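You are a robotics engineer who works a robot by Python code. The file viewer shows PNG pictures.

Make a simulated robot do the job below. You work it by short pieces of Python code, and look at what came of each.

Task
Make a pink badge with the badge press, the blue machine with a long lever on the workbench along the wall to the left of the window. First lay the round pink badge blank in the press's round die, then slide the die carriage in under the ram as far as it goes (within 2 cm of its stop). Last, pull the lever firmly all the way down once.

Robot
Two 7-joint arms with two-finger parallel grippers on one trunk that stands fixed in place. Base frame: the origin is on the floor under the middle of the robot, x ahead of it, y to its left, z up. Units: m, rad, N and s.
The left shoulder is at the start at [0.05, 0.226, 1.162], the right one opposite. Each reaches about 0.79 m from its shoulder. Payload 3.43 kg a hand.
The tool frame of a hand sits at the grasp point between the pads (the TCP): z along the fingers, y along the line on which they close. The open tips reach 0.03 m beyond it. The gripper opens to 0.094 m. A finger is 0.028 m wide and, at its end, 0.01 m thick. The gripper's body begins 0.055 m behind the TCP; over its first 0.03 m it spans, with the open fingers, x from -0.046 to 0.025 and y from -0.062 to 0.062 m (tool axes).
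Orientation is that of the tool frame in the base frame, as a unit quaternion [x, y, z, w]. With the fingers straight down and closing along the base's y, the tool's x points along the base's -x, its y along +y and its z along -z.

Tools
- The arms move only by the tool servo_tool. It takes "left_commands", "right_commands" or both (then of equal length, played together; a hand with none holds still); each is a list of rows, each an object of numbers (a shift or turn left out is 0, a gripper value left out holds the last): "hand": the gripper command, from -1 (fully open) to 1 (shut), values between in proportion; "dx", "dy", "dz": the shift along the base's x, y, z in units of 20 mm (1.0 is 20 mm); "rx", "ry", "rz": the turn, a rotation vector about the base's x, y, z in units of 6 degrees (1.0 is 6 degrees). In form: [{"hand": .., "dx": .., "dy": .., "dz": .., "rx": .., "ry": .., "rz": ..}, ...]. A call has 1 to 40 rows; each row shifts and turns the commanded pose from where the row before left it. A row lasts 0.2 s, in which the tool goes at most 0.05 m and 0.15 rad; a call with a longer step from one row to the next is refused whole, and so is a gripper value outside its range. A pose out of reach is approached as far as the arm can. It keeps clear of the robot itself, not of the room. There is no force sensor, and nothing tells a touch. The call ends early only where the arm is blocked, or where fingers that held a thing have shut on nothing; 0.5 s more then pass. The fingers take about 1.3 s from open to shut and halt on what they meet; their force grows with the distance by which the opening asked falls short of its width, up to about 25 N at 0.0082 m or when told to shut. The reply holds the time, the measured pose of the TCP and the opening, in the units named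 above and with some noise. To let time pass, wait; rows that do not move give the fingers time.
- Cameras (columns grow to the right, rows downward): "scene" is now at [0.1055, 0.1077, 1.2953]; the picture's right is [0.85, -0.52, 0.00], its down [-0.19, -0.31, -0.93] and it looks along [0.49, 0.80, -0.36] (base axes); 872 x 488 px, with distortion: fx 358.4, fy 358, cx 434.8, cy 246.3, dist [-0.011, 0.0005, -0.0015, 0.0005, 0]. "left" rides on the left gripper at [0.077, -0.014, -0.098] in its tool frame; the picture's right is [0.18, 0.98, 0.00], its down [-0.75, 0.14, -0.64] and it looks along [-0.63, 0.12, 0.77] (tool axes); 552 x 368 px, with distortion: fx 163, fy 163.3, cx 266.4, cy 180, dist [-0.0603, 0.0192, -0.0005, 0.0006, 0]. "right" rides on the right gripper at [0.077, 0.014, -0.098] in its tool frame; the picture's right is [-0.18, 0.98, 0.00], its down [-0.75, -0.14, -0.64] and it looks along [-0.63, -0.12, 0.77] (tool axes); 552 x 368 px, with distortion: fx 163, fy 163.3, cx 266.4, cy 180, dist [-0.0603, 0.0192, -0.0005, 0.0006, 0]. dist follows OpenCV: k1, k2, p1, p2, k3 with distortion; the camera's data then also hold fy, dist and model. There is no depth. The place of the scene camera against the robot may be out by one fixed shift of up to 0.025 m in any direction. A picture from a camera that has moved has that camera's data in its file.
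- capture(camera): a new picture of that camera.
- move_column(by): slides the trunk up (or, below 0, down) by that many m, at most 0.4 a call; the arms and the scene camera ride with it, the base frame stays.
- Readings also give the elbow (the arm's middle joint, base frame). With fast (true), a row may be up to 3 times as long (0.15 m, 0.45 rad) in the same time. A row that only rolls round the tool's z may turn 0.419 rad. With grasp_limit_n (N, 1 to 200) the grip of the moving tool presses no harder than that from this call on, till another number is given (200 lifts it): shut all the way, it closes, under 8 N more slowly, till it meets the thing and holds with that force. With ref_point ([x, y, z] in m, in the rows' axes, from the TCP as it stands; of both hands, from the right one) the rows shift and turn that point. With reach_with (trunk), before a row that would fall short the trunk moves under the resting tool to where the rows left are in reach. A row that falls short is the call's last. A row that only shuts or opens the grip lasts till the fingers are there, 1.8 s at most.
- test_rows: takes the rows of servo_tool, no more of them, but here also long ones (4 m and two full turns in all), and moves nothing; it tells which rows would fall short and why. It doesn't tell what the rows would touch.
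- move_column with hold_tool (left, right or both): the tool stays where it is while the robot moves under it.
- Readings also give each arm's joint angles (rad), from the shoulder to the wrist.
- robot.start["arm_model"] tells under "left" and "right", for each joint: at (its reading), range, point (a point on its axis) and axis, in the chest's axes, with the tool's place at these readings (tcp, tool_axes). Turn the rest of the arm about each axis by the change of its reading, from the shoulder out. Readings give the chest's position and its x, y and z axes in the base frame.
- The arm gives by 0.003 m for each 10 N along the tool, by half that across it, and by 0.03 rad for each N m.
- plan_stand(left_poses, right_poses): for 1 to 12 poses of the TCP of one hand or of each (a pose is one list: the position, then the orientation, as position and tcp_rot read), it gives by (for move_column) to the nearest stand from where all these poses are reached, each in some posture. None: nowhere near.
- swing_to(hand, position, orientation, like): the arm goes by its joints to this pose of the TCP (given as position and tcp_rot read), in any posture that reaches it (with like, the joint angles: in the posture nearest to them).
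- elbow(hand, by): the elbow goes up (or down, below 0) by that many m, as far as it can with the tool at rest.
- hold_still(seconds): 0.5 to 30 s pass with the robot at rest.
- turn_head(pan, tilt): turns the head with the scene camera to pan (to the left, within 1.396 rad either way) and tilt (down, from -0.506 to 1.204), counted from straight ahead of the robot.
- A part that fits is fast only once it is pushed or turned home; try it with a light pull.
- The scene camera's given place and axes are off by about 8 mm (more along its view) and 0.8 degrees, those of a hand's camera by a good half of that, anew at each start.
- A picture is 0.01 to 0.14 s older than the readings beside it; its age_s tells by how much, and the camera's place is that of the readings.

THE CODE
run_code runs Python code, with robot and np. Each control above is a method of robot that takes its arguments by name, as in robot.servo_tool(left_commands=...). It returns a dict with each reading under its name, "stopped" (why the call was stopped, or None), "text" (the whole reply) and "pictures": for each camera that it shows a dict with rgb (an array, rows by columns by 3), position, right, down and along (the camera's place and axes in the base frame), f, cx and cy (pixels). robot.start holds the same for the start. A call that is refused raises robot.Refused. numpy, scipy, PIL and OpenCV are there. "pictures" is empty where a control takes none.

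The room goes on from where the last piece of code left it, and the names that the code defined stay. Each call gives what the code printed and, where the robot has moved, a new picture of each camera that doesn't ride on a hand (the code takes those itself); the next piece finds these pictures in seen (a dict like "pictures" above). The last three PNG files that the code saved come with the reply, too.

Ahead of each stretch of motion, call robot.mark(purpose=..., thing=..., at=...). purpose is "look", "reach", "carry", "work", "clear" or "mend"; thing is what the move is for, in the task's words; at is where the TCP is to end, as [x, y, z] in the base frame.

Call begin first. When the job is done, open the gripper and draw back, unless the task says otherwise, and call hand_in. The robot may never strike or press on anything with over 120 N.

Request:
begin()

```text
The code runs in /workdir/runs/start0.
time_s: 0.0
left_position: [0.3271, 0.4104, 1.2545]
left_tcp_rot: [0.0, 1.0, -0.001, 0.0]
left_finger_gap: 0.0941
left_joint angles: [0.084, 2.213, 0.307, 1.642, 2.271, -1.852, 0.251]
left_elbow: [0.0533, 0.4678, 1.3494]
right_position: [0.3446, 0.0334, 1.3018]
right_tcp_rot: [0.0, 1.0, 0.001, 0.001]
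right_finger_gap: 0.0942
right_joint angles: [2.246, 0.051, -1.314, 1.223, -0.972, 2.011, -1.74]
right_elbow: [0.2852, -0.2223, 1.3586]
trunk travel left (down, up): [-0.19, 0.077]
chest position: [-0.0003, -0.0004, 1.1624]
chest axes: [[1.0, 0.0, 0.0], [0.0, 1.0, 0.0], [0.0, 0.0, 1.0]]
head pan, tilt: [1.025, 0.368]
at 0 s; pictures: scene
```

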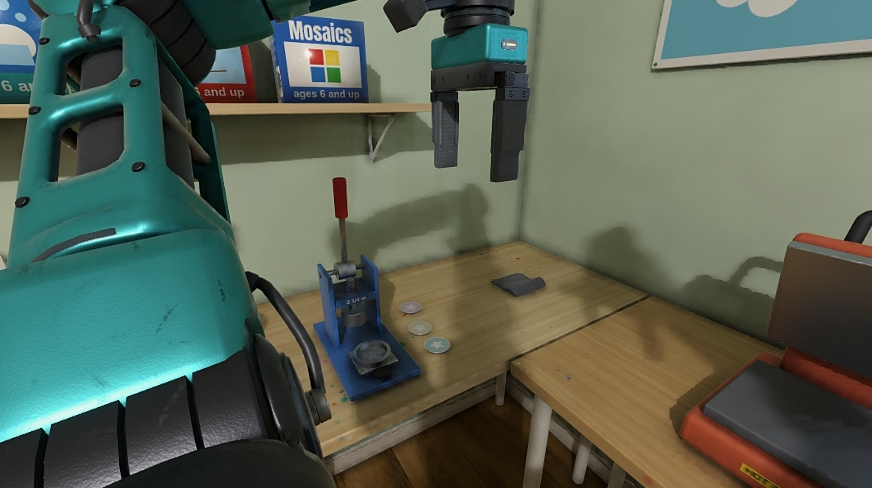

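```python
import numpy as np, cv2
from PIL import Image
print(robot.start.keys())
print(robot.start['arm_model'])
s=robot.capture(camera='scene'); print(s['text'])
p=s['pictures']['scene']; print({k:v for k,v in p.items() if k!='rgb'})
S0=p
def zoom(p,x0,y0,x1,y1,k,name):
    im=Image.fromarray(p['rgb'][y0:y1,x0:x1]).resize(((x1-x0)*k,(y1-y0)*k),Image.BICUBIC); im.save(name)
zoom(p,290,160,480,420,4,'z.png')
L0=robot.capture(camera='left')['pictures']['left']; R0=robot.capture(camera='right')['pictures']['right']
zoom(L0,0,0,552,368,2,'l.png'); zoom(R0,0,0,552,368,2,'r.png')
print({k:v for k,v in L0.items() if k!='rgb'})
```

```text
dict_keys(['stopped', 'text', 'time_s', 'left_position', 'left_tcp_rot', 'left_finger_gap', 'left_joint angles', 'left_elbow', 'right_position', 'right_tcp_rot', 'right_finger_gap', 'right_joint angles', 'right_elbow', 'trunk travel left (down, up)', 'chest position', 'chest axes', 'head pan, tilt', 'pictures', 'arm_model'])
{'left': {'at': [0.08308, 2.21308, 0.30753, 1.64253, 2.27102, -1.85092, 0.25098], 'range': [[-1.15192, 2.96706], [-0.40143, 2.56563], [-2.56563, 2.56563], [0.03491, 2.51327], [-2.86234, 2.86234], [-2.00713, 2.00713], [-3.00197, 3.00197]], 'point': [[0.05, 0.1612, 0.0], [0.05, 0.2256, 0.0], [0.0455, 0.2986, 0.0544], [0.0535, 0.4653, 0.1877], [0.1414, 0.4586, 0.2262], [0.3275, 0.4109, 0.2815], [0.3275, 0.4109, 0.2265]], 'axis': [[0.0, -1.0, 0.0], [0.9966, 0.0, 0.0829], [0.0497, -0.8008, -0.5969], [0.3649, 0.5709, -0.7355], [-0.9309, 0.2382, -0.2769], [-0.2482, -0.9687, 0.0011], [-0.0001, 0.0012, 1.0]], 'slides': [False, False, False, False, False, False, False], 'tcp': [0.3276, 0.4107, 0.0915], 'tool_axes': [[-1.0, -0.0002, -0.0001], [-0.0002, 1.0, -0.0012], [0.0001, -0.0012, -1.0]]}, 'right': {'at': [2.24624, 0.05061, -1.31493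, 1.22313, -0.97302, 2.00992, -1.74044], 'range': [[-1.15192, 2.96706], [-0.40143, 2.56563], [-2.56563, 2.56563], [0.03491, 2.51327], [-2.86234, 2.86234], [-2.00713, 2.00713], [-3.00197, 3.00197]], 'point': [[0.05, -0.1612, 0.0], [0.05, -0.2256, 0.0], [0.121, -0.2302, 0.0569], [0.2844, -0.2216, 0.1943], [0.3142, -0.1453, 0.2447], [0.3447, 0.0328, 0.3301], [0.3448, 0.0329, 0.2751]], 'axis': [[0.0, -1.0, 0.0], [0.6253, 0.0, -0.7804], [0.7794, -0.0505, 0.6245], [-0.6149, -0.2528, 0.747], [0.1527, 0.8911, 0.4273], [-0.9856, 0.1691, -0.0006], [0.001, 0.0022, -1.0]], 'slides': [False, False, False, False, False, False, False], 'tcp': [0.3449, 0.0332, 0.1401], 'tool_axes': [[-1.0, 0.0003, -0.001], [0.0003, 1.0, 0.0022], [0.001, 0.0022, -1.0]]}}
taken
{'position': array([0.1055, 0.1077, 1.2953]), 'right': array([ 0.8542, -0.52  ,  0.    ]), 'down': array([-0.1871, -0.3073, -0.933 ]), 'along': array([ 0.4852,  0.797 , -0.3598]), 'f': 358.4, 'cx': 434.8, 'cy': 246.3, 'fy': 358.0, 'dist': array([-0.011 ,  0.0005, -0.0015,  0.0005,  0.    ]), 'model': 'radial', 'age_s': 0.028}
{'position': array([0.2503, 0.3973, 1.3525]), 'right': array([-0.1848,  0.9828, -0.0016]), 'down': array([0.7536, 0.1428, 0.6416]), 'along': array([ 0.6308,  0.1174, -0.767 ]), 'f': 163.0, 'cx': 266.4, 'cy': 180.0, 'fy': 163.3, 'dist': array([-0.0603,  0.0192, -0.0005,  0.0006,  0.    ]), 'model': 'radial', 'age_s': 0.027}
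at 0 s; pictures: z.png, l.png, r.png
```

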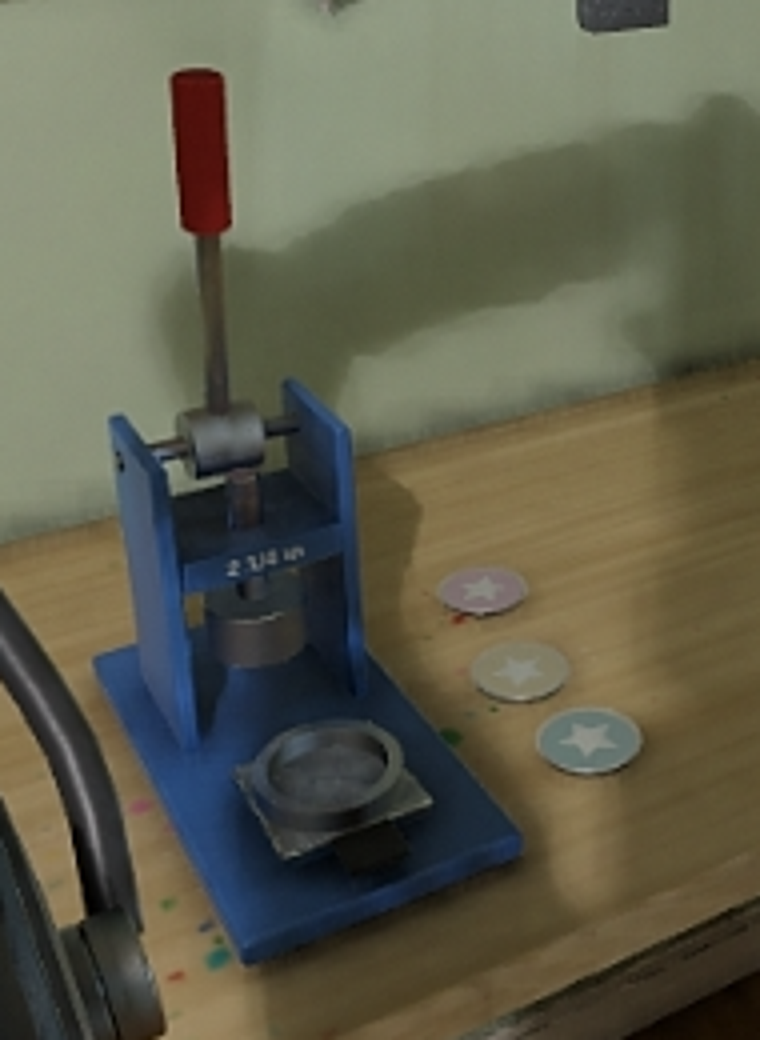

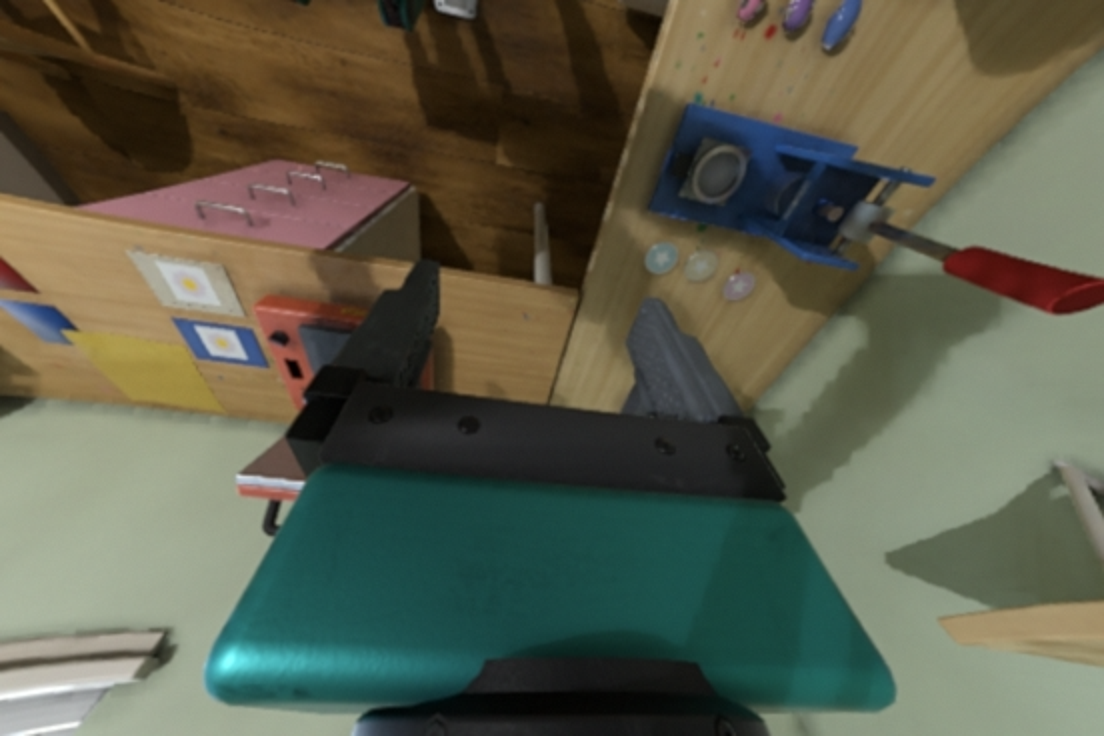

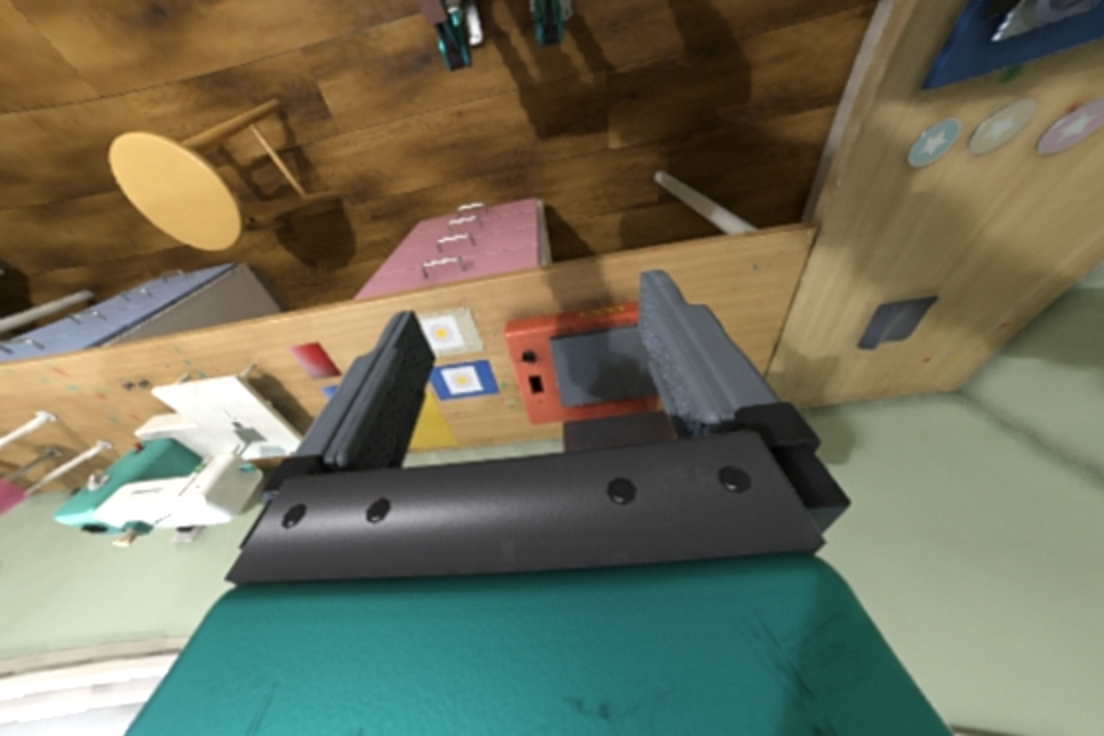

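```python
def K(p): return np.array([[p['f'],0,p['cx']],[0,p.get('fy',p['f']),p['cy']],[0,0,1.]])
def Rc(p):
    M=np.array([p['right'],p['down'],p['along']]).T
    u,s,vt=np.linalg.svd(M); return u@vt
def ray(p,u,v):
    x=cv2.undistortPointsIter(np.array([[[u,v]]],float),K(p),np.array(p['dist']),None,None,(cv2.TERM_CRITERIA_COUNT|cv2.TERM_CRITERIA_EPS,100,1e-9))[0,0]
    d=Rc(p)@np.array([x[0],x[1],1.]); return np.array(p['position']),d/np.linalg.norm(d)
def proj(p,X):
    X=np.atleast_2d(X); Y=(X-np.array(p['position']))@Rc(p)
    uv,_=cv2.projectPoints(Y.astype(float),np.zeros(3),np.zeros(3),K(p),np.array(p['dist'])); return uv[:,0]
def tri(obs):
    A=np.zeros((3,3));b=np.zeros(3)
    for p,u,v in obs:
        o,d=ray(p,u,v);M=np.eye(3)-np.outer(d,d);A+=M;b+=M@o
    X=np.linalg.solve(A,b)
    return X,[np.round(proj(p,X)[0]-[u,v],1) for p,u,v in obs]
def onz(p,u,v,z):
    o,d=ray(p,u,v); return o+d*(z-o[2])/d[2]
from PIL import ImageDraw
def zg(p,x0,y0,x1,y1,k,name,step=10,pts=None,gain=1.0):
    a=np.clip(p['rgb'][y0:y1,x0:x1].astype(float)*gain,0,255).astype(np.uint8)
    im=Image.fromarray(a).resize(((x1-x0)*k,(y1-y0)*k),Image.BICUBIC); d=ImageDraw.Draw(im)
    for x in range((x0//step+1)*step,x1,step):
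        X=(x-x0+.5)*k; d.line([X,0,X,8],fill=(255,255,0)); d.text((X+2,8),str(x),fill=(255,255,0))
    for y in range((y0//step+1)*step,y1,step):
        Y=(y-y0+.5)*k; d.line([0,Y,8,Y],fill=(255,255,0)); d.text((10,Y-5),str(y),fill=(255,255,0))
    if pts is not None:
        for u,v in pts:
            X=(u-x0+.5)*k;Y=(v-y0+.5)*k; d.ellipse([X-1.5,Y-1.5,X+1.5,Y+1.5],fill=(0,255,0))
    im.save(name)
zg(L0,305,30,485,170,6,'a.png',gain=1.3)
zg(S0,300,245,470,410,6,'b.png',gain=1.4)
zg(R0,420,0,552,120,7,'c.png',gain=1.3)
```

```text
at 0 s; pictures: a.png, b.png, c.png
```

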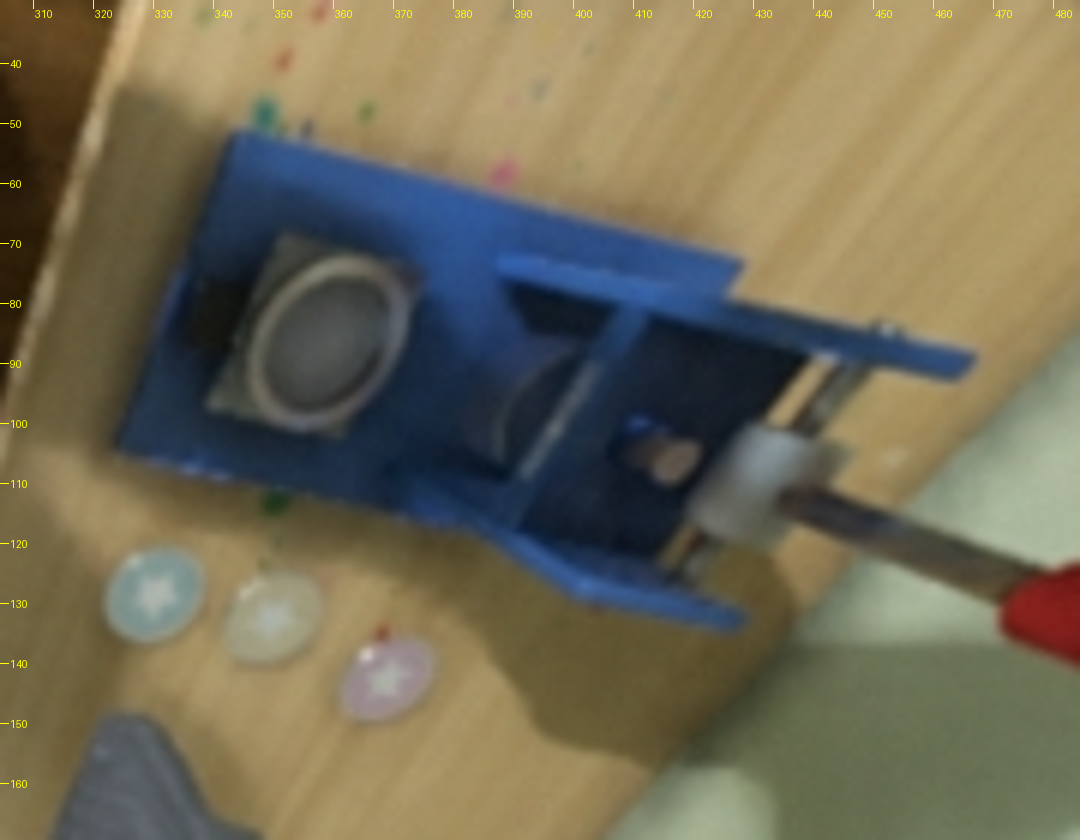

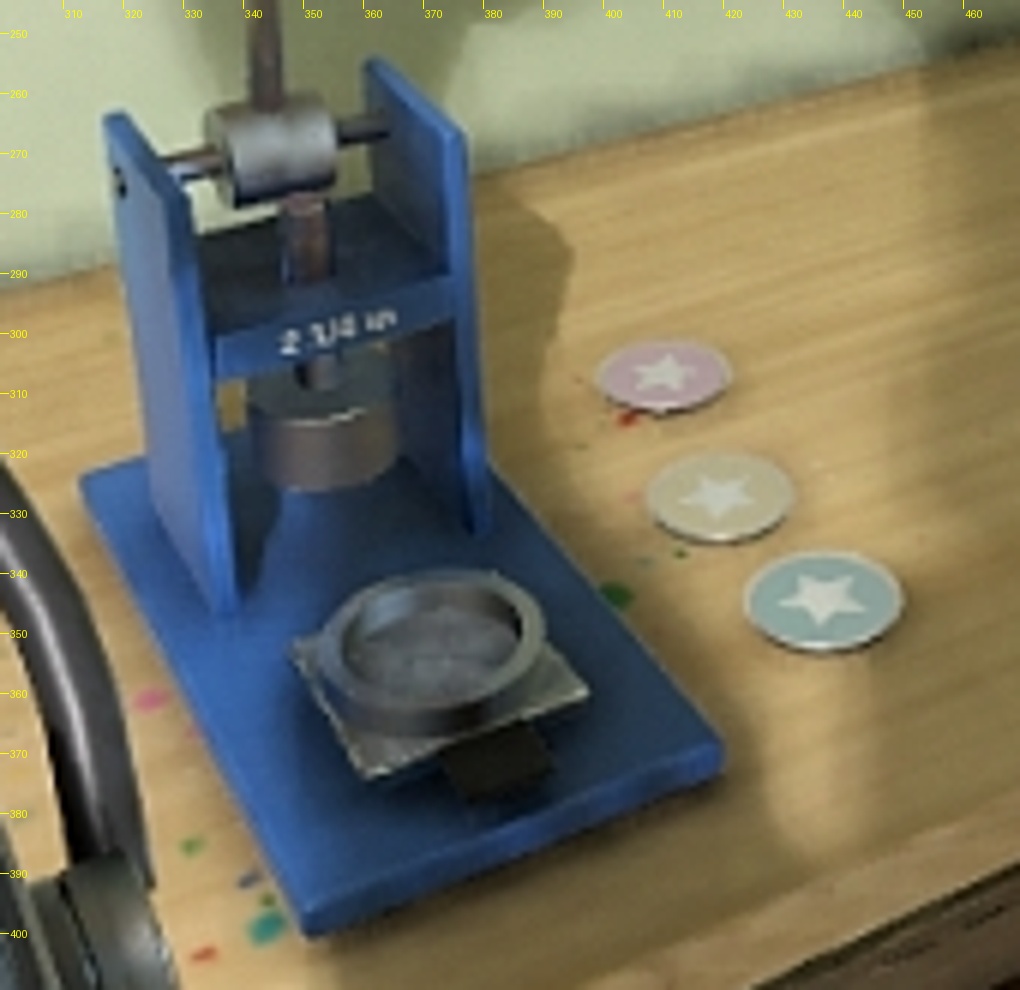

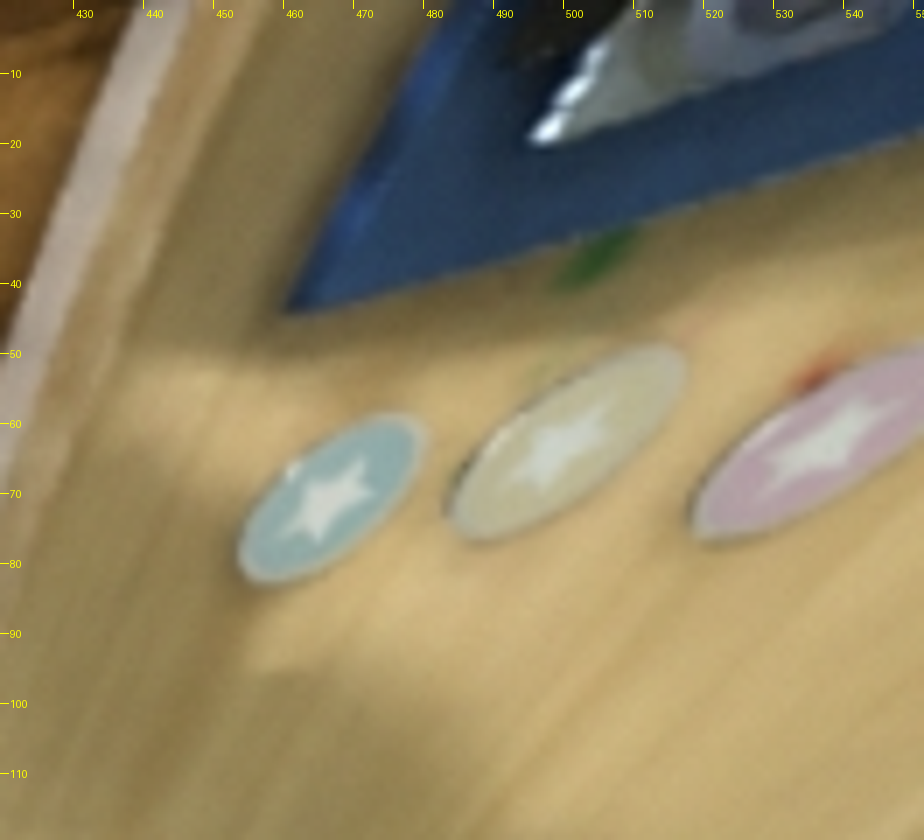

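```python
def cv_(x0,y0,k): return lambda X,Y:(x0+X/k-.5,y0+Y/k-.5)
cs=cv_(300,245,6);cl=cv_(305,30,6);cr=cv_(420,0,7)
P={'pink':[('S0',*cs(664,375)),('L0',*cl(387,679)),('R0',*cr(828,443))],
'yellow':[('S0',*cs(719,495)),('L0',*cl(272,617)),('R0',*cr(563,447))],
'blue':[('S0',*cs(823,598)),('L0',*cl(155,594)),('R0',*cr(329,500))],
'redblot':[('S0',*cs(627,419)),('L0',*cl(382,634)),('R0',*cr(818,376))],
'pinkblot':[('S0',*cs(151,699)),('L0',*cl(503,174))],
'tealblot':[('S0',*cs(266,928)),('L0',*cl(265,113))],
'orangeblot':[('S0',*cs(204,954)),('L0',*cl(283,61))],
'greensmall':[('S0',*cs(191,847)),('L0',*cl(366,111))],
'baseFL':[('S0',*cs(303,912)),('L0',*cl(236,131))],
'baseFR':[('S0',*cs(722,742)),('L0',*cl(118,450)),('R0',*cr(300,305))],
'baseBL':[('S0',*cs(80,483)),('L0',*cl(745,262))],
'carFL':[('S0',*cs(366,773)),('L0',*cl(283,233))],
'carFR':[('S0',*cs(589,691)),('L0',*cl(209,408)),('R0',*cr(532,143))],
'carBL':[('S0',*cs(293,648)),('L0',*cl(424,270))],
'die':[('S0',*cs(432,637)),('L0',*cl(328,342))],
'plateLtopback':[('S0',*cs(115,117)),('L0',*cl(968,367))],
'plateRtopback':[('S0',*cs(373,60)),('L0',*cl(742,621))],
'hub':[('S0',*cs(273,148)),('L0',*cl(756,485))],
'axleL':[('S0',*cs(119,184)),('L0',*cl(884,330))],
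}
PIC={'S0':S0,'L0':L0,'R0':R0}
for k,v in P.items():
    X,e=tri([(PIC[a],u,w) for a,u,w in v]); print(k,X.round(4),e)
zg(L0,440,100,552,180,8,'a.png',gain=1.3)
zg(S0,300,165,400,285,8,'b.png',gain=1.4)
```

```text
pink [0.4515 0.802  0.8319] [array([-1.8,  1.4]), array([-2.1,  2.6]), array([ 4.9, -3.2])]
yellow [0.4293 0.7148 0.83  ] [array([-1.9,  2. ]), array([-2. ,  2.5]), array([ 4.2, -2.5])]
blue [0.4311 0.6443 0.8256] [array([-2.3,  2.7]), array([-2.1,  2.4]), array([ 3.6, -1.6])]
redblot [0.4276 0.7872 0.8259] [array([-1.5,  1.6]), array([-2.1,  2.6]), array([ 5.8, -3.6])]
pinkblot [0.2142 0.7106 0.8349] [array([-2.6, -0.5]), array([-2.1,  1.8])]
tealblot [0.2157 0.6001 0.8294] [array([-3.1, -0.4]), array([-1.9,  2. ])]
orangeblot [0.1981 0.5994 0.8294] [array([-2.9, -0.4]), array([-1.8,  1.9])]
greensmall [0.2065 0.6413 0.8312] [array([-2.9, -0.4]), array([-2.,  2.])]
baseFL [0.224  0.5864 0.8423] [array([-2.7, -0.3]), array([-1.6,  1.7])]
baseFR [0.3596 0.5896 0.8312] [array([-2.8,  3.8]), array([-2.4,  2.1]), array([ 5. , -1.2])]
baseBL [0.2222 0.8296 0.848 ] [array([-2.3, -0.6]), array([-2.5,  1.6])]
carFL [0.2541 0.6175 0.8551] [array([-3.2, -0.3]), array([-2. ,  1.9])]
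carFR [0.3293 0.621  0.844 ] [array([-2.7,  2.8]), array([-2.4,  2. ]), array([ 5.6, -1.9])]
carBL [0.2543 0.6848 0.8562] [array([-3.1, -0.5]), array([-2.3,  1.9])]
die [0.2885 0.651  0.8688] [array([-3.5, -0.4]), array([-2.3,  2. ])]
plateLtopback [0.2432 0.7851 1.0083] [array([-2.1, -0.7]), array([-3.5,  1.7])]
plateRtopback [0.3304 0.7813 1.0112] [array([-2.6, -0.6]), array([-3. ,  1.5])]
hub [0.2881 0.7633 0.9946] [array([-2.2, -0.6]), array([-2.7,  1.4])]
axleL [0.2382 0.766  0.9926] [array([-1.9, -0.6]), array([-2.8,  1.6])]
at 0 s; pictures: a.png, b.png
```

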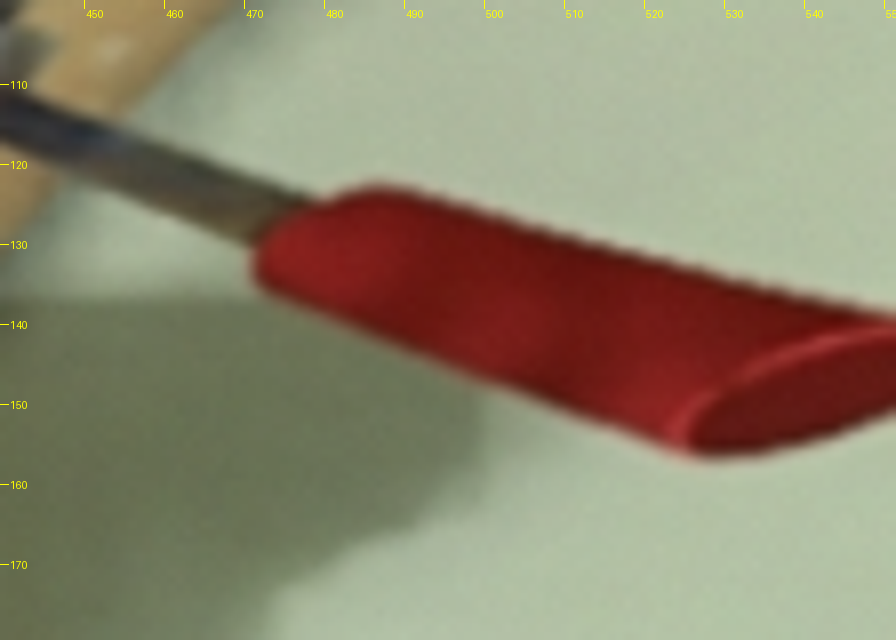

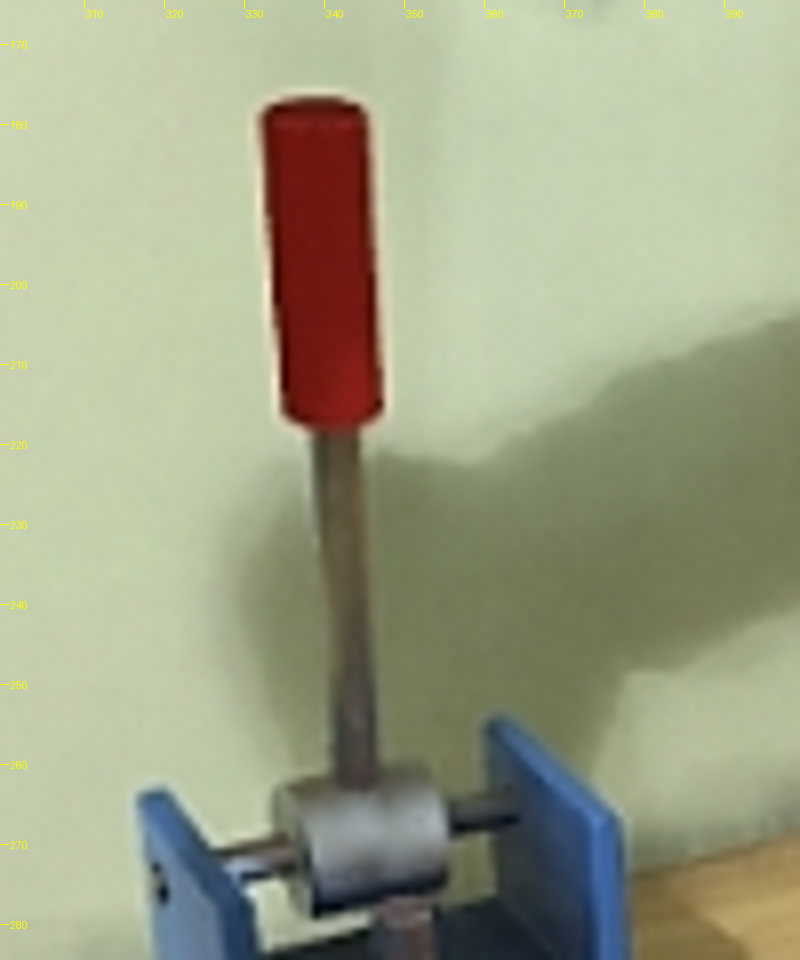

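```python
from scipy.spatial.transform import Rotation as Rot
def toolR(az,tilt,flip=False):
    # fingers lean from straight down towards azimuth az (deg) by tilt (deg); closing axis horizontal
    a=np.radians(az);t=np.radians(tilt)
    h=np.array([np.cos(a),np.sin(a),0]); z=h*np.sin(t)+np.array([0,0,-np.cos(t)])
    y=np.array([-np.sin(a),np.cos(a),0])
    if flip:y=-y
    x=np.cross(y,z); return np.array([x,y,z]).T
def pose(p,R): return [float(v) for v in p]+[float(v) for v in Rot.from_matrix(R).as_quat()]
for flip in (False,True):
  for tilt in (0,10,20,25,30,35,40,45):
    R=toolR(55,tilt,flip); p=np.array([0.451,0.802,0.83])-R[:,2]*0.03+[0,0,0.005]
    try:
        r=robot.plan_stand(left_poses=[pose(p,R)]); print(flip,tilt,r['text'])
    except Exception as e: print(flip,tilt,e)
zg(S0,415,55,545,195,7,'a.png',gain=1.8)
zg(L0,140,115,400,260,4,'b.png',gain=1.8)
```

```text
False 0 by: None
False 10 by: None
False 20 by: None
False 25 by: None
False 30 by: None
False 35 by: None
False 40 by: -0.1
False 45 by: -0.1
True 0 by: None
True 10 by: None
True 20 by: None
True 25 by: None
True 30 by: None
True 35 by: None
True 40 by: -0.1
True 45 by: -0.1
at 0 s; pictures: scene, a.png, b.png
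```

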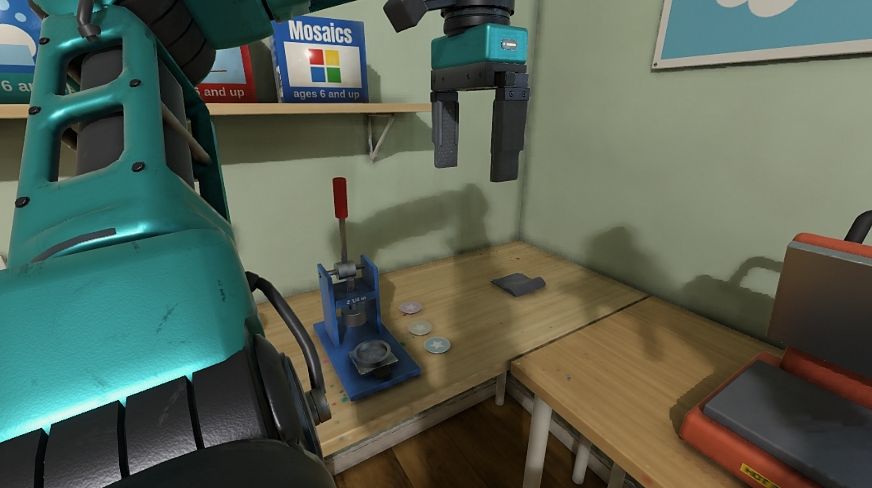

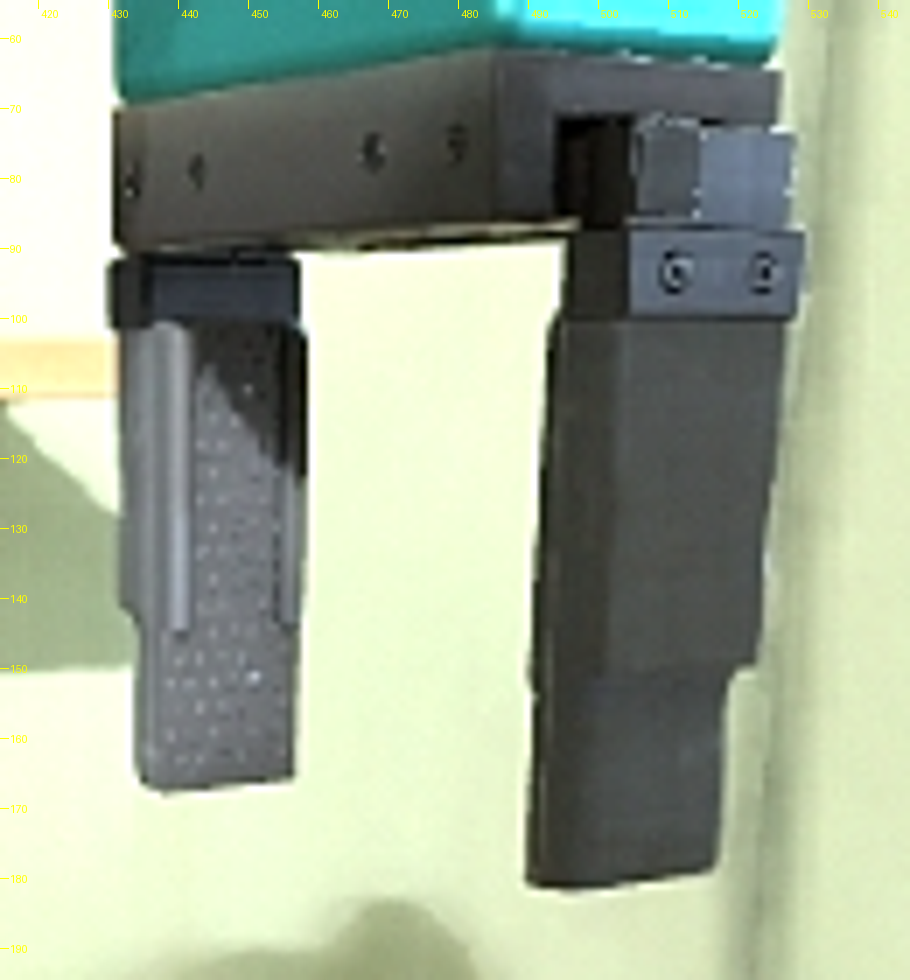

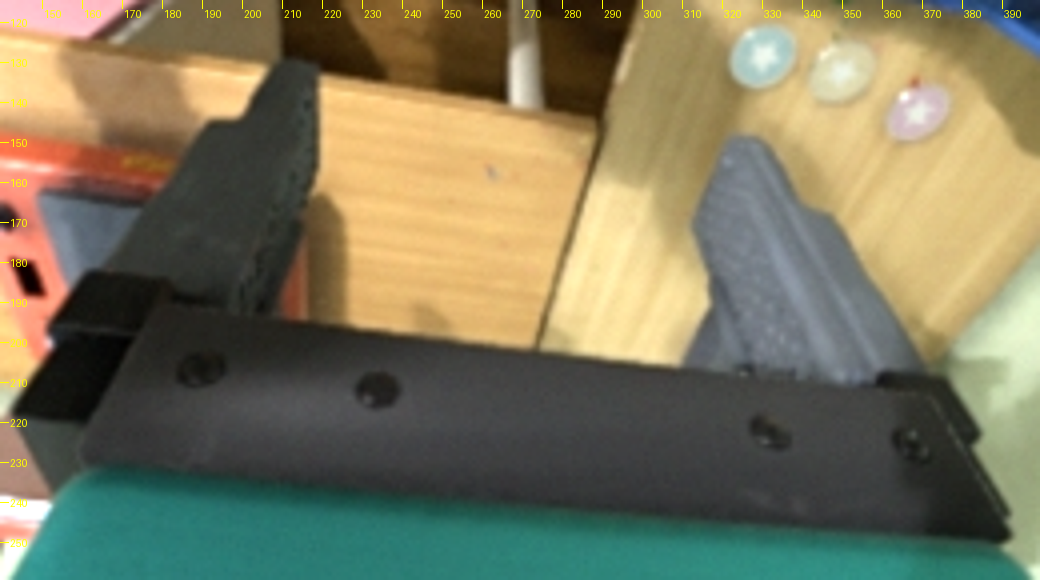

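```python
def avgcap(cam,n=6):
    ps=[robot.capture(camera=cam)['pictures'][cam] for i in range(n)]
    p=dict(ps[0]); p['rgb']=np.clip(np.mean([q['rgb'].astype(float) for q in ps],0)+.5,0,255).astype(np.uint8)
    for k in ('position','right','down','along'): p[k]=np.mean([q[k] for q in ps],0)
    return p
S0=avgcap('scene');L0=avgcap('left');R0=avgcap('right')
PIC.update(S0=S0,L0=L0,R0=R0)
print(L0['position'],R0['position'],S0['position'])
zg(S0,470,225,790,470,4,'a.png',gain=1.3,step=20)
zg(R0,240,90,500,225,5,'b.png',gain=1.2,step=20)
zg(S0,385,290,460,365,14,'c.png',gain=1.4)
```

```text
[0.2503 0.3973 1.3525] [0.2693 0.0488 1.4001] [0.1055 0.1077 1.2953]
at 0 s; pictures: a.png, b.png, c.png
```

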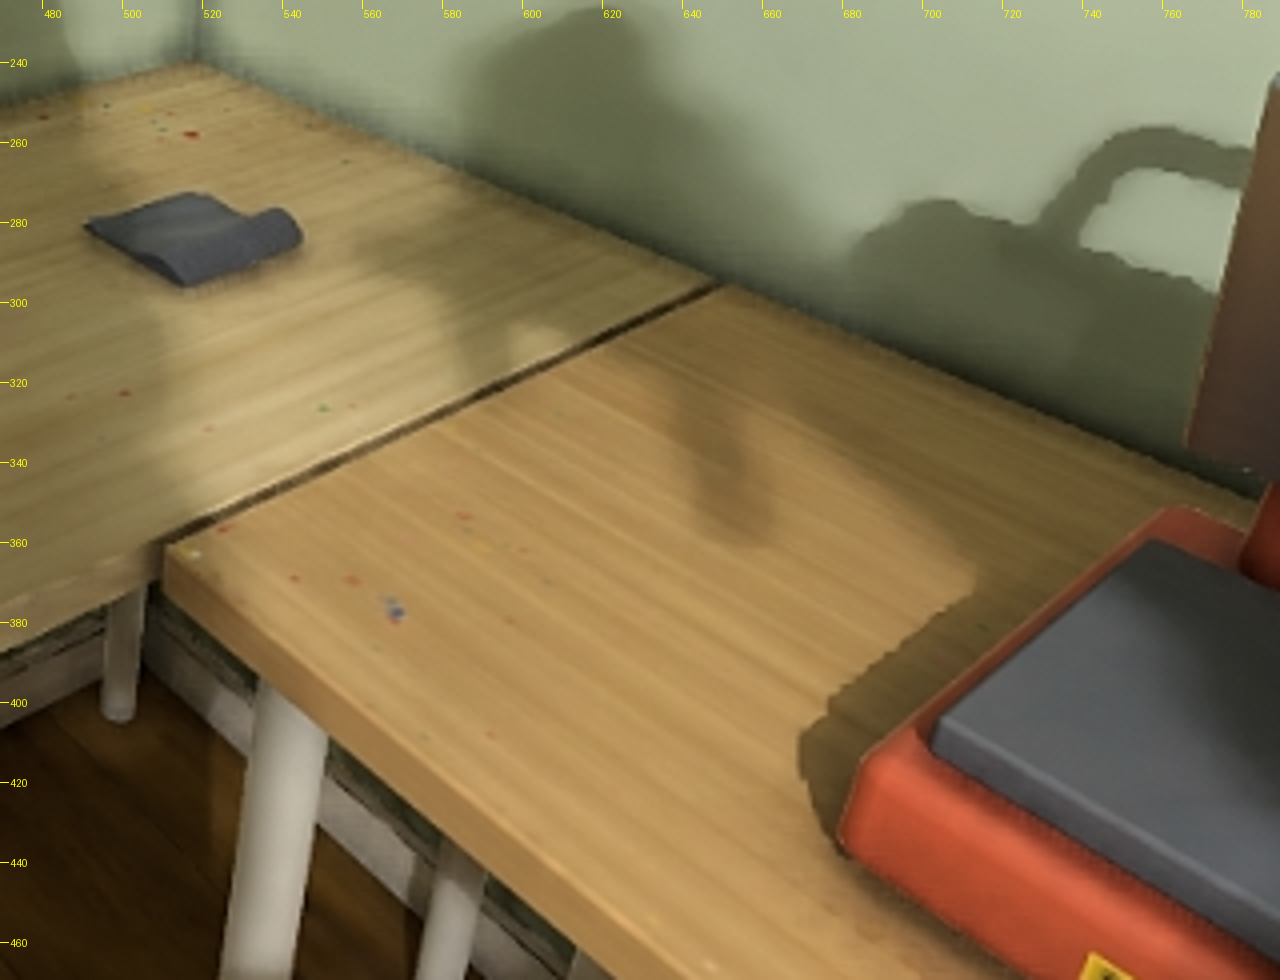

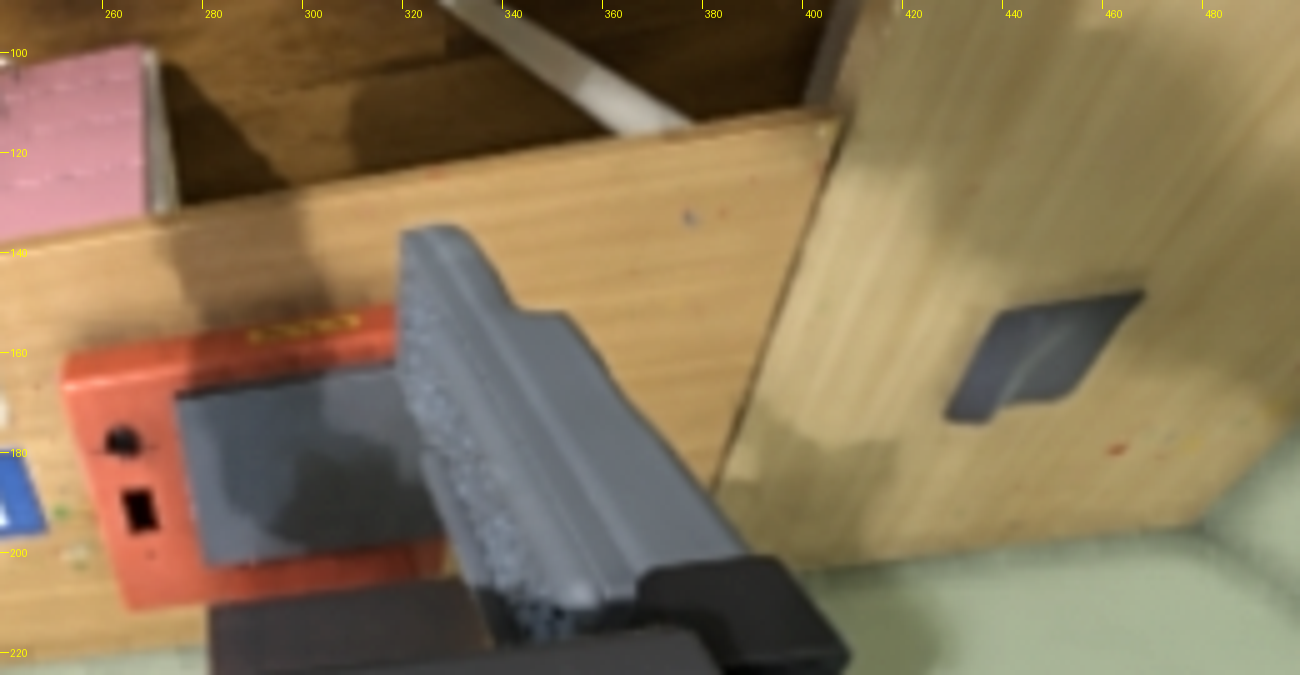

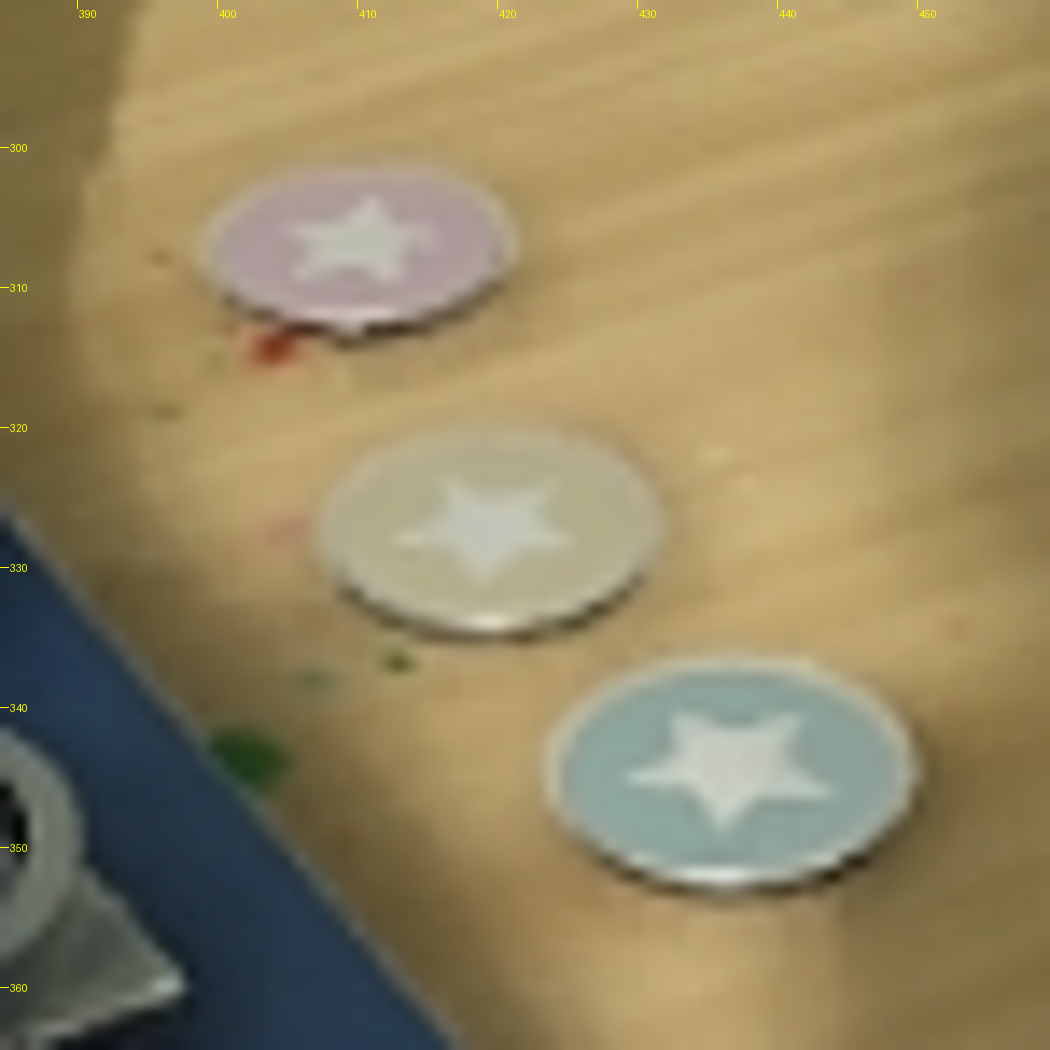

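```python
from scipy.optimize import least_squares
a=cv_(470,225,4);b=cv_(240,90,5);c=cv_(140,115,4);d=cv_(385,290,14)
P['pink'][0]=('S0',*d(358,243));P['yellow'][0]=('S0',*d(488,525));P['blue'][0]=('S0',*d(729,764));P['redblot'][0]=('S0',*d(276,347))
P['blueblot2']=[('S0',*a(395,611)),('R0',*b(689,217)),('L0',*c(492,173))]
P['redblotfar']=[('S0',*a(191,134)),('R0',*b(1116,450))]
P['clothL']=[('S0',*a(83,225)),('R0',*b(1147,291))]
P['clothF']=[('S0',*a(186,286)),('R0',*b(1001,312))]
P['t2corner']=[('S0',*a(165,547)),('R0',*b(840,119)),('L0',*c(598,126))]
P['roomcorner']=[('S0',*a(198,61)),('R0',*b(1200,523))]
e=cv_(440,100,8);f=cv_(300,165,8)
P['griptop']=[('S0',*f(314,110)),('L0',*e(825,395))]
P['gripbot']=[('S0',*f(333,412)),('L0',*e(340,243))]
g=cv_(415,55,7)
KNOWN=[('S0',*g(228,785),np.array([0.3273,0.4105+0.047,1.2245]),1.5),('S0',*g(646,881),np.array([0.3273,0.4105-0.057,1.2245]),1.5)]
TABLE=['redblot','pinkblot','tealblot','orangeblot','greensmall','redblotfar']
CAM={'S':np.zeros(6),'L':np.zeros(6),'R':np.zeros(6)}
def corr(p,c):
    q=dict(p);R=Rc(p); q['position']=np.array(p['position'])+R@c[:3]; R2=R@Rot.from_rotvec(c[3:]).as_matrix()
    q['right'],q['down'],q['along']=R2.T; return q
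def BA(verbose=True):
    names=list(P)
    X0=[tri([(corr(PIC[a],CAM[a[0]]),u,w) for a,u,w in P[k]])[0] for k in names]
    x0=np.concatenate([CAM['S'],CAM['L'],CAM['R'],[0.83],np.ravel(X0)])
    def res(x):
        C={'S':x[:6],'L':x[6:12],'R':x[12:18]}; zt=x[18]; X=x[19:].reshape(-1,3)
        Q={k:corr(p,C[k[0]]) for k,p in PIC.items()}
        r=[C['S'][:3]/0.012,C['S'][3:]/0.01,C['L'][:3]/0.0035,C['L'][3:]/0.006,C['R'][:3]/0.0035,C['R'][3:]/0.006]
        UV={k:proj(q,X) for k,q in Q.items()}
        for i,k in enumerate(names):
            for a,u,w in P[k]: r.append((UV[a][i]-[u,w])/0.5)
            if k in TABLE: r.append([(X[i,2]-zt)/0.0003])
        for a,u,w,Y,s in KNOWN: r.append((proj(Q[a],Y)[0]-[u,w])/s)
        return np.concatenate(r)
    s=least_squares(res,x0,loss='soft_l1',f_scale=2,x_scale=0.01)
    x=s.x; CAM.update(S=x[:6],L=x[6:12],R=x[12:18]); sd=np.sqrt(np.diag(np.linalg.inv(s.jac.T@s.jac)))
    W={k:x[19+3*i:22+3*i] for i,k in enumerate(names)}
    if verbose:
        print('cost',s.cost,len(s.fun)-len(x),'table',x[18],sd[18])
        for i,k in enumerate('SLR'): print(k,CAM[k].round(4),sd[6*i:6*i+6].round(4))
        for i,k in enumerate(names): print(k,W[k].round(4),sd[19+3*i:22+3*i].round(4),[(a,*np.round(proj(corr(PIC[a],CAM[a[0]]),W[k])[0]-[u,w],1).tolist()) for a,u,w in P[k]])
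    return W,x[18]
np.set_printoptions(suppress=True,linewidth=160)
W,ZT=BA()
```

```text
cost 23.336733741107306 52 table 0.7764417461982853 0.010495564970465271
S [-0.0071  0.0127 -0.0215 -0.003  -0.0029  0.0008] [0.0023 0.0023 0.005  0.005  0.0048 0.0048]
L [-0.0017  0.0059 -0.007  -0.0049 -0.0005  0.0063] [0.0032 0.0035 0.0029 0.0048 0.0048 0.0054]
R [ 0.0046 -0.0008  0.0023  0.0008 -0.0031 -0.0056] [0.004  0.0031 0.0031 0.0046 0.004  0.0045]
pink [0.4676 0.8507 0.7849] [0.007  0.014  0.0117] [('S0', 0.1, -0.1), ('L0', 0.2, 0.1), ('R0', -0.1, -0.2)]
yellow [0.4418 0.7517 0.7866] [0.0061 0.0113 0.0108] [('S0', 0.1, -0.2), ('L0', 0.2, -0.0), ('R0', -0.2, -0.2)]
blue [0.4419 0.6715 0.7864] [0.0058 0.0093 0.0102] [('S0', -0.1, -0.2), ('L0', 0.0, -0.1), ('R0', -0.1, 0.0)]
redblot [0.4427 0.8363 0.7764] [0.0062 0.0124 0.0105] [('S0', 0.2, 0.1), ('L0', 0.2, 0.3), ('R0', -0.1, -0.3)]
pinkblot [0.209  0.7571 0.7764] [0.0037 0.0109 0.0105] [('S0', 0.0, 0.1), ('L0', 0.1, 0.0)]
tealblot [0.2101 0.6287 0.7764] [0.0035 0.0084 0.0105] [('S0', 0.0, -0.0), ('L0', -0.0, -0.0)]
orangeblot [0.1905 0.6279 0.7764] [0.0035 0.0084 0.0105] [('S0', 0.2, -0.0), ('L0', 0.1, -0.2)]
greensmall [0.2    0.676  0.7764] [0.0035 0.0093 0.0105] [('S0', 0.0, -0.0), ('L0', -0.0, -0.0)]
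baseFL [0.2192 0.6136 0.7906] [0.0034 0.0081 0.01  ] [('S0', 0.4, 0.1), ('L0', 0.4, -0.3)]
baseFR [0.3654 0.6121 0.793 ] [0.0046 0.008  0.0098] [('S0', -0.1, 0.3), ('L0', -0.3, -0.2), ('R0', 0.5, 0.6)]
baseBL [0.2186 0.8978 0.7855] [0.004  0.0153 0.0121] [('S0', -0.1, -0.0), ('L0', -0.1, 0.1)]
carFL [0.253  0.6491 0.8034] [0.0036 0.0087 0.0098] [('S0', 0.0, 0.0), ('L0', 0.0, -0.0)]
carFR [0.333  0.6481 0.804 ] [0.0042 0.0088 0.0099] [('S0', -0.2, -0.1), ('L0', -0.0, -0.3), ('R0', 0.0, 0.3)]
carBL [0.2538 0.727  0.8014] [0.0037 0.0105 0.0104] [('S0', -0.3, -0.0), ('L0', -0.2, 0.2)]
die [0.2919 0.6879 0.8167] [0.0039 0.0096 0.0098] [('S0', -0.3, -0.0), ('L0', -0.3, 0.2)]
plateLtopback [0.2425 0.8511 0.9645] [0.0036 0.0131 0.0075] [('S0', -0.2, -0.1), ('L0', -0.1, 0.0)]
plateRtopback [0.3429 0.8485 0.9667] [0.0048 0.0134 0.0077] [('S0', -0.1, -0.0), ('L0', -0.0, 0.0)]
hub [0.2937 0.8245 0.9498] [0.004  0.0125 0.0078] [('S0', 0.2, 0.1), ('L0', 0.1, -0.1)]
axleL [0.2366 0.8268 0.948 ] [0.0035 0.0124 0.0077] [('S0', 0.3, 0.1), ('L0', 0.2, -0.1)]
blueblot2 [0.6177 0.4464 0.7789] [0.0082 0.0055 0.0094] [('S0', -0.2, 0.0), ('R0', 0.0, 0.3), ('L0', -0.2, -0.0)]
redblotfar [0.9639 0.9595 0.7764] [0.0163 0.0158 0.0105] [('S0', 0.4, 0.6), ('R0', 0.7, 0.1)]
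clothL [0.7562 0.8622 0.7827] [0.0141 0.0172 0.013 ] [('S0', 0.1, 0.1), ('R0', 0.1, 0.0)]
clothF [0.7552 0.7457 0.7842] [0.0134 0.0138 0.0121] [('S0', 0.1, 0.1), ('R0', 0.1, 0.0)]
t2corner [0.5508 0.5428 0.7798] [0.0075 0.007  0.0098] [('S0', 0.0, 0.3), ('R0', 0.4, -0.5), ('L0', -0.3, 1.6)]
roomcorner [1.062  1.0617 0.8023] [0.0272 0.0292 0.0169] [('S0', -0.5, -0.9), ('R0', -0.8, -0.2)]
griptop [0.2929 0.8018 1.159 ] [0.0038 0.0123 0.0039] [('S0', -0.0, -0.0), ('L0', -0.0, 0.0)]
gripbot [0.294  0.8168 1.0769] [0.0039 0.0123 0.0053] [('S0', -0.2, -0.1), ('L0', -0.1, 0.1)]
at 0 s; pictures: none, as the robot has not moved
```

```python
robot.mark(purpose='reach',thing='pink badge blank',at=[0.327,0.410,1.075])
r=robot.move_column(by=-0.18); print(r['text'])
S1=avgcap('scene');L1=avgcap('left');R1=avgcap('right')
PIC.update(S1=S1,L1=L1,R1=R1)
print(L1['position'],R1['position'],S1['position'])
zoom(L1,0,0,552,368,2,'l.png'); zoom(R1,0,0,552,368,2,'r.png')
```

```text
time_s: 2.8
left_position: [0.3272, 0.4105, 1.0752]
left_tcp_rot: [0.0, 1.0, -0.001, 0.0]
left_finger_gap: 0.0941
left_joint angles: [0.082, 2.215, 0.309, 1.641, 2.272, -1.852, 0.25]
left_elbow: [0.0557, 0.4687, 1.1693]
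right_position: [0.3444, 0.0331, 1.1233]
right_tcp_rot: [0.0, 1.0, 0.001, 0.001]
right_finger_gap: 0.0942
right_joint angles: [2.248, 0.051, -1.316, 1.222, -0.972, 2.011, -1.742]
right_elbow: [0.2844, -0.2249, 1.1756]
trunk travel left (down, up): [-0.01, 0.257]
chest position: [0.0004, -0.0002, 0.9816]
chest axes: [[1.0, 0.0, -0.0001], [0.0, 1.0, 0.0], [0.0001, 0.0, 1.0]]
head pan, tilt: [1.025, 0.368]
[0.2509 0.3967 1.1728] [0.269  0.0482 1.2205] [0.1056 0.1078 1.1155]
at 3 s; pictures: scene, l.png, r.png
```

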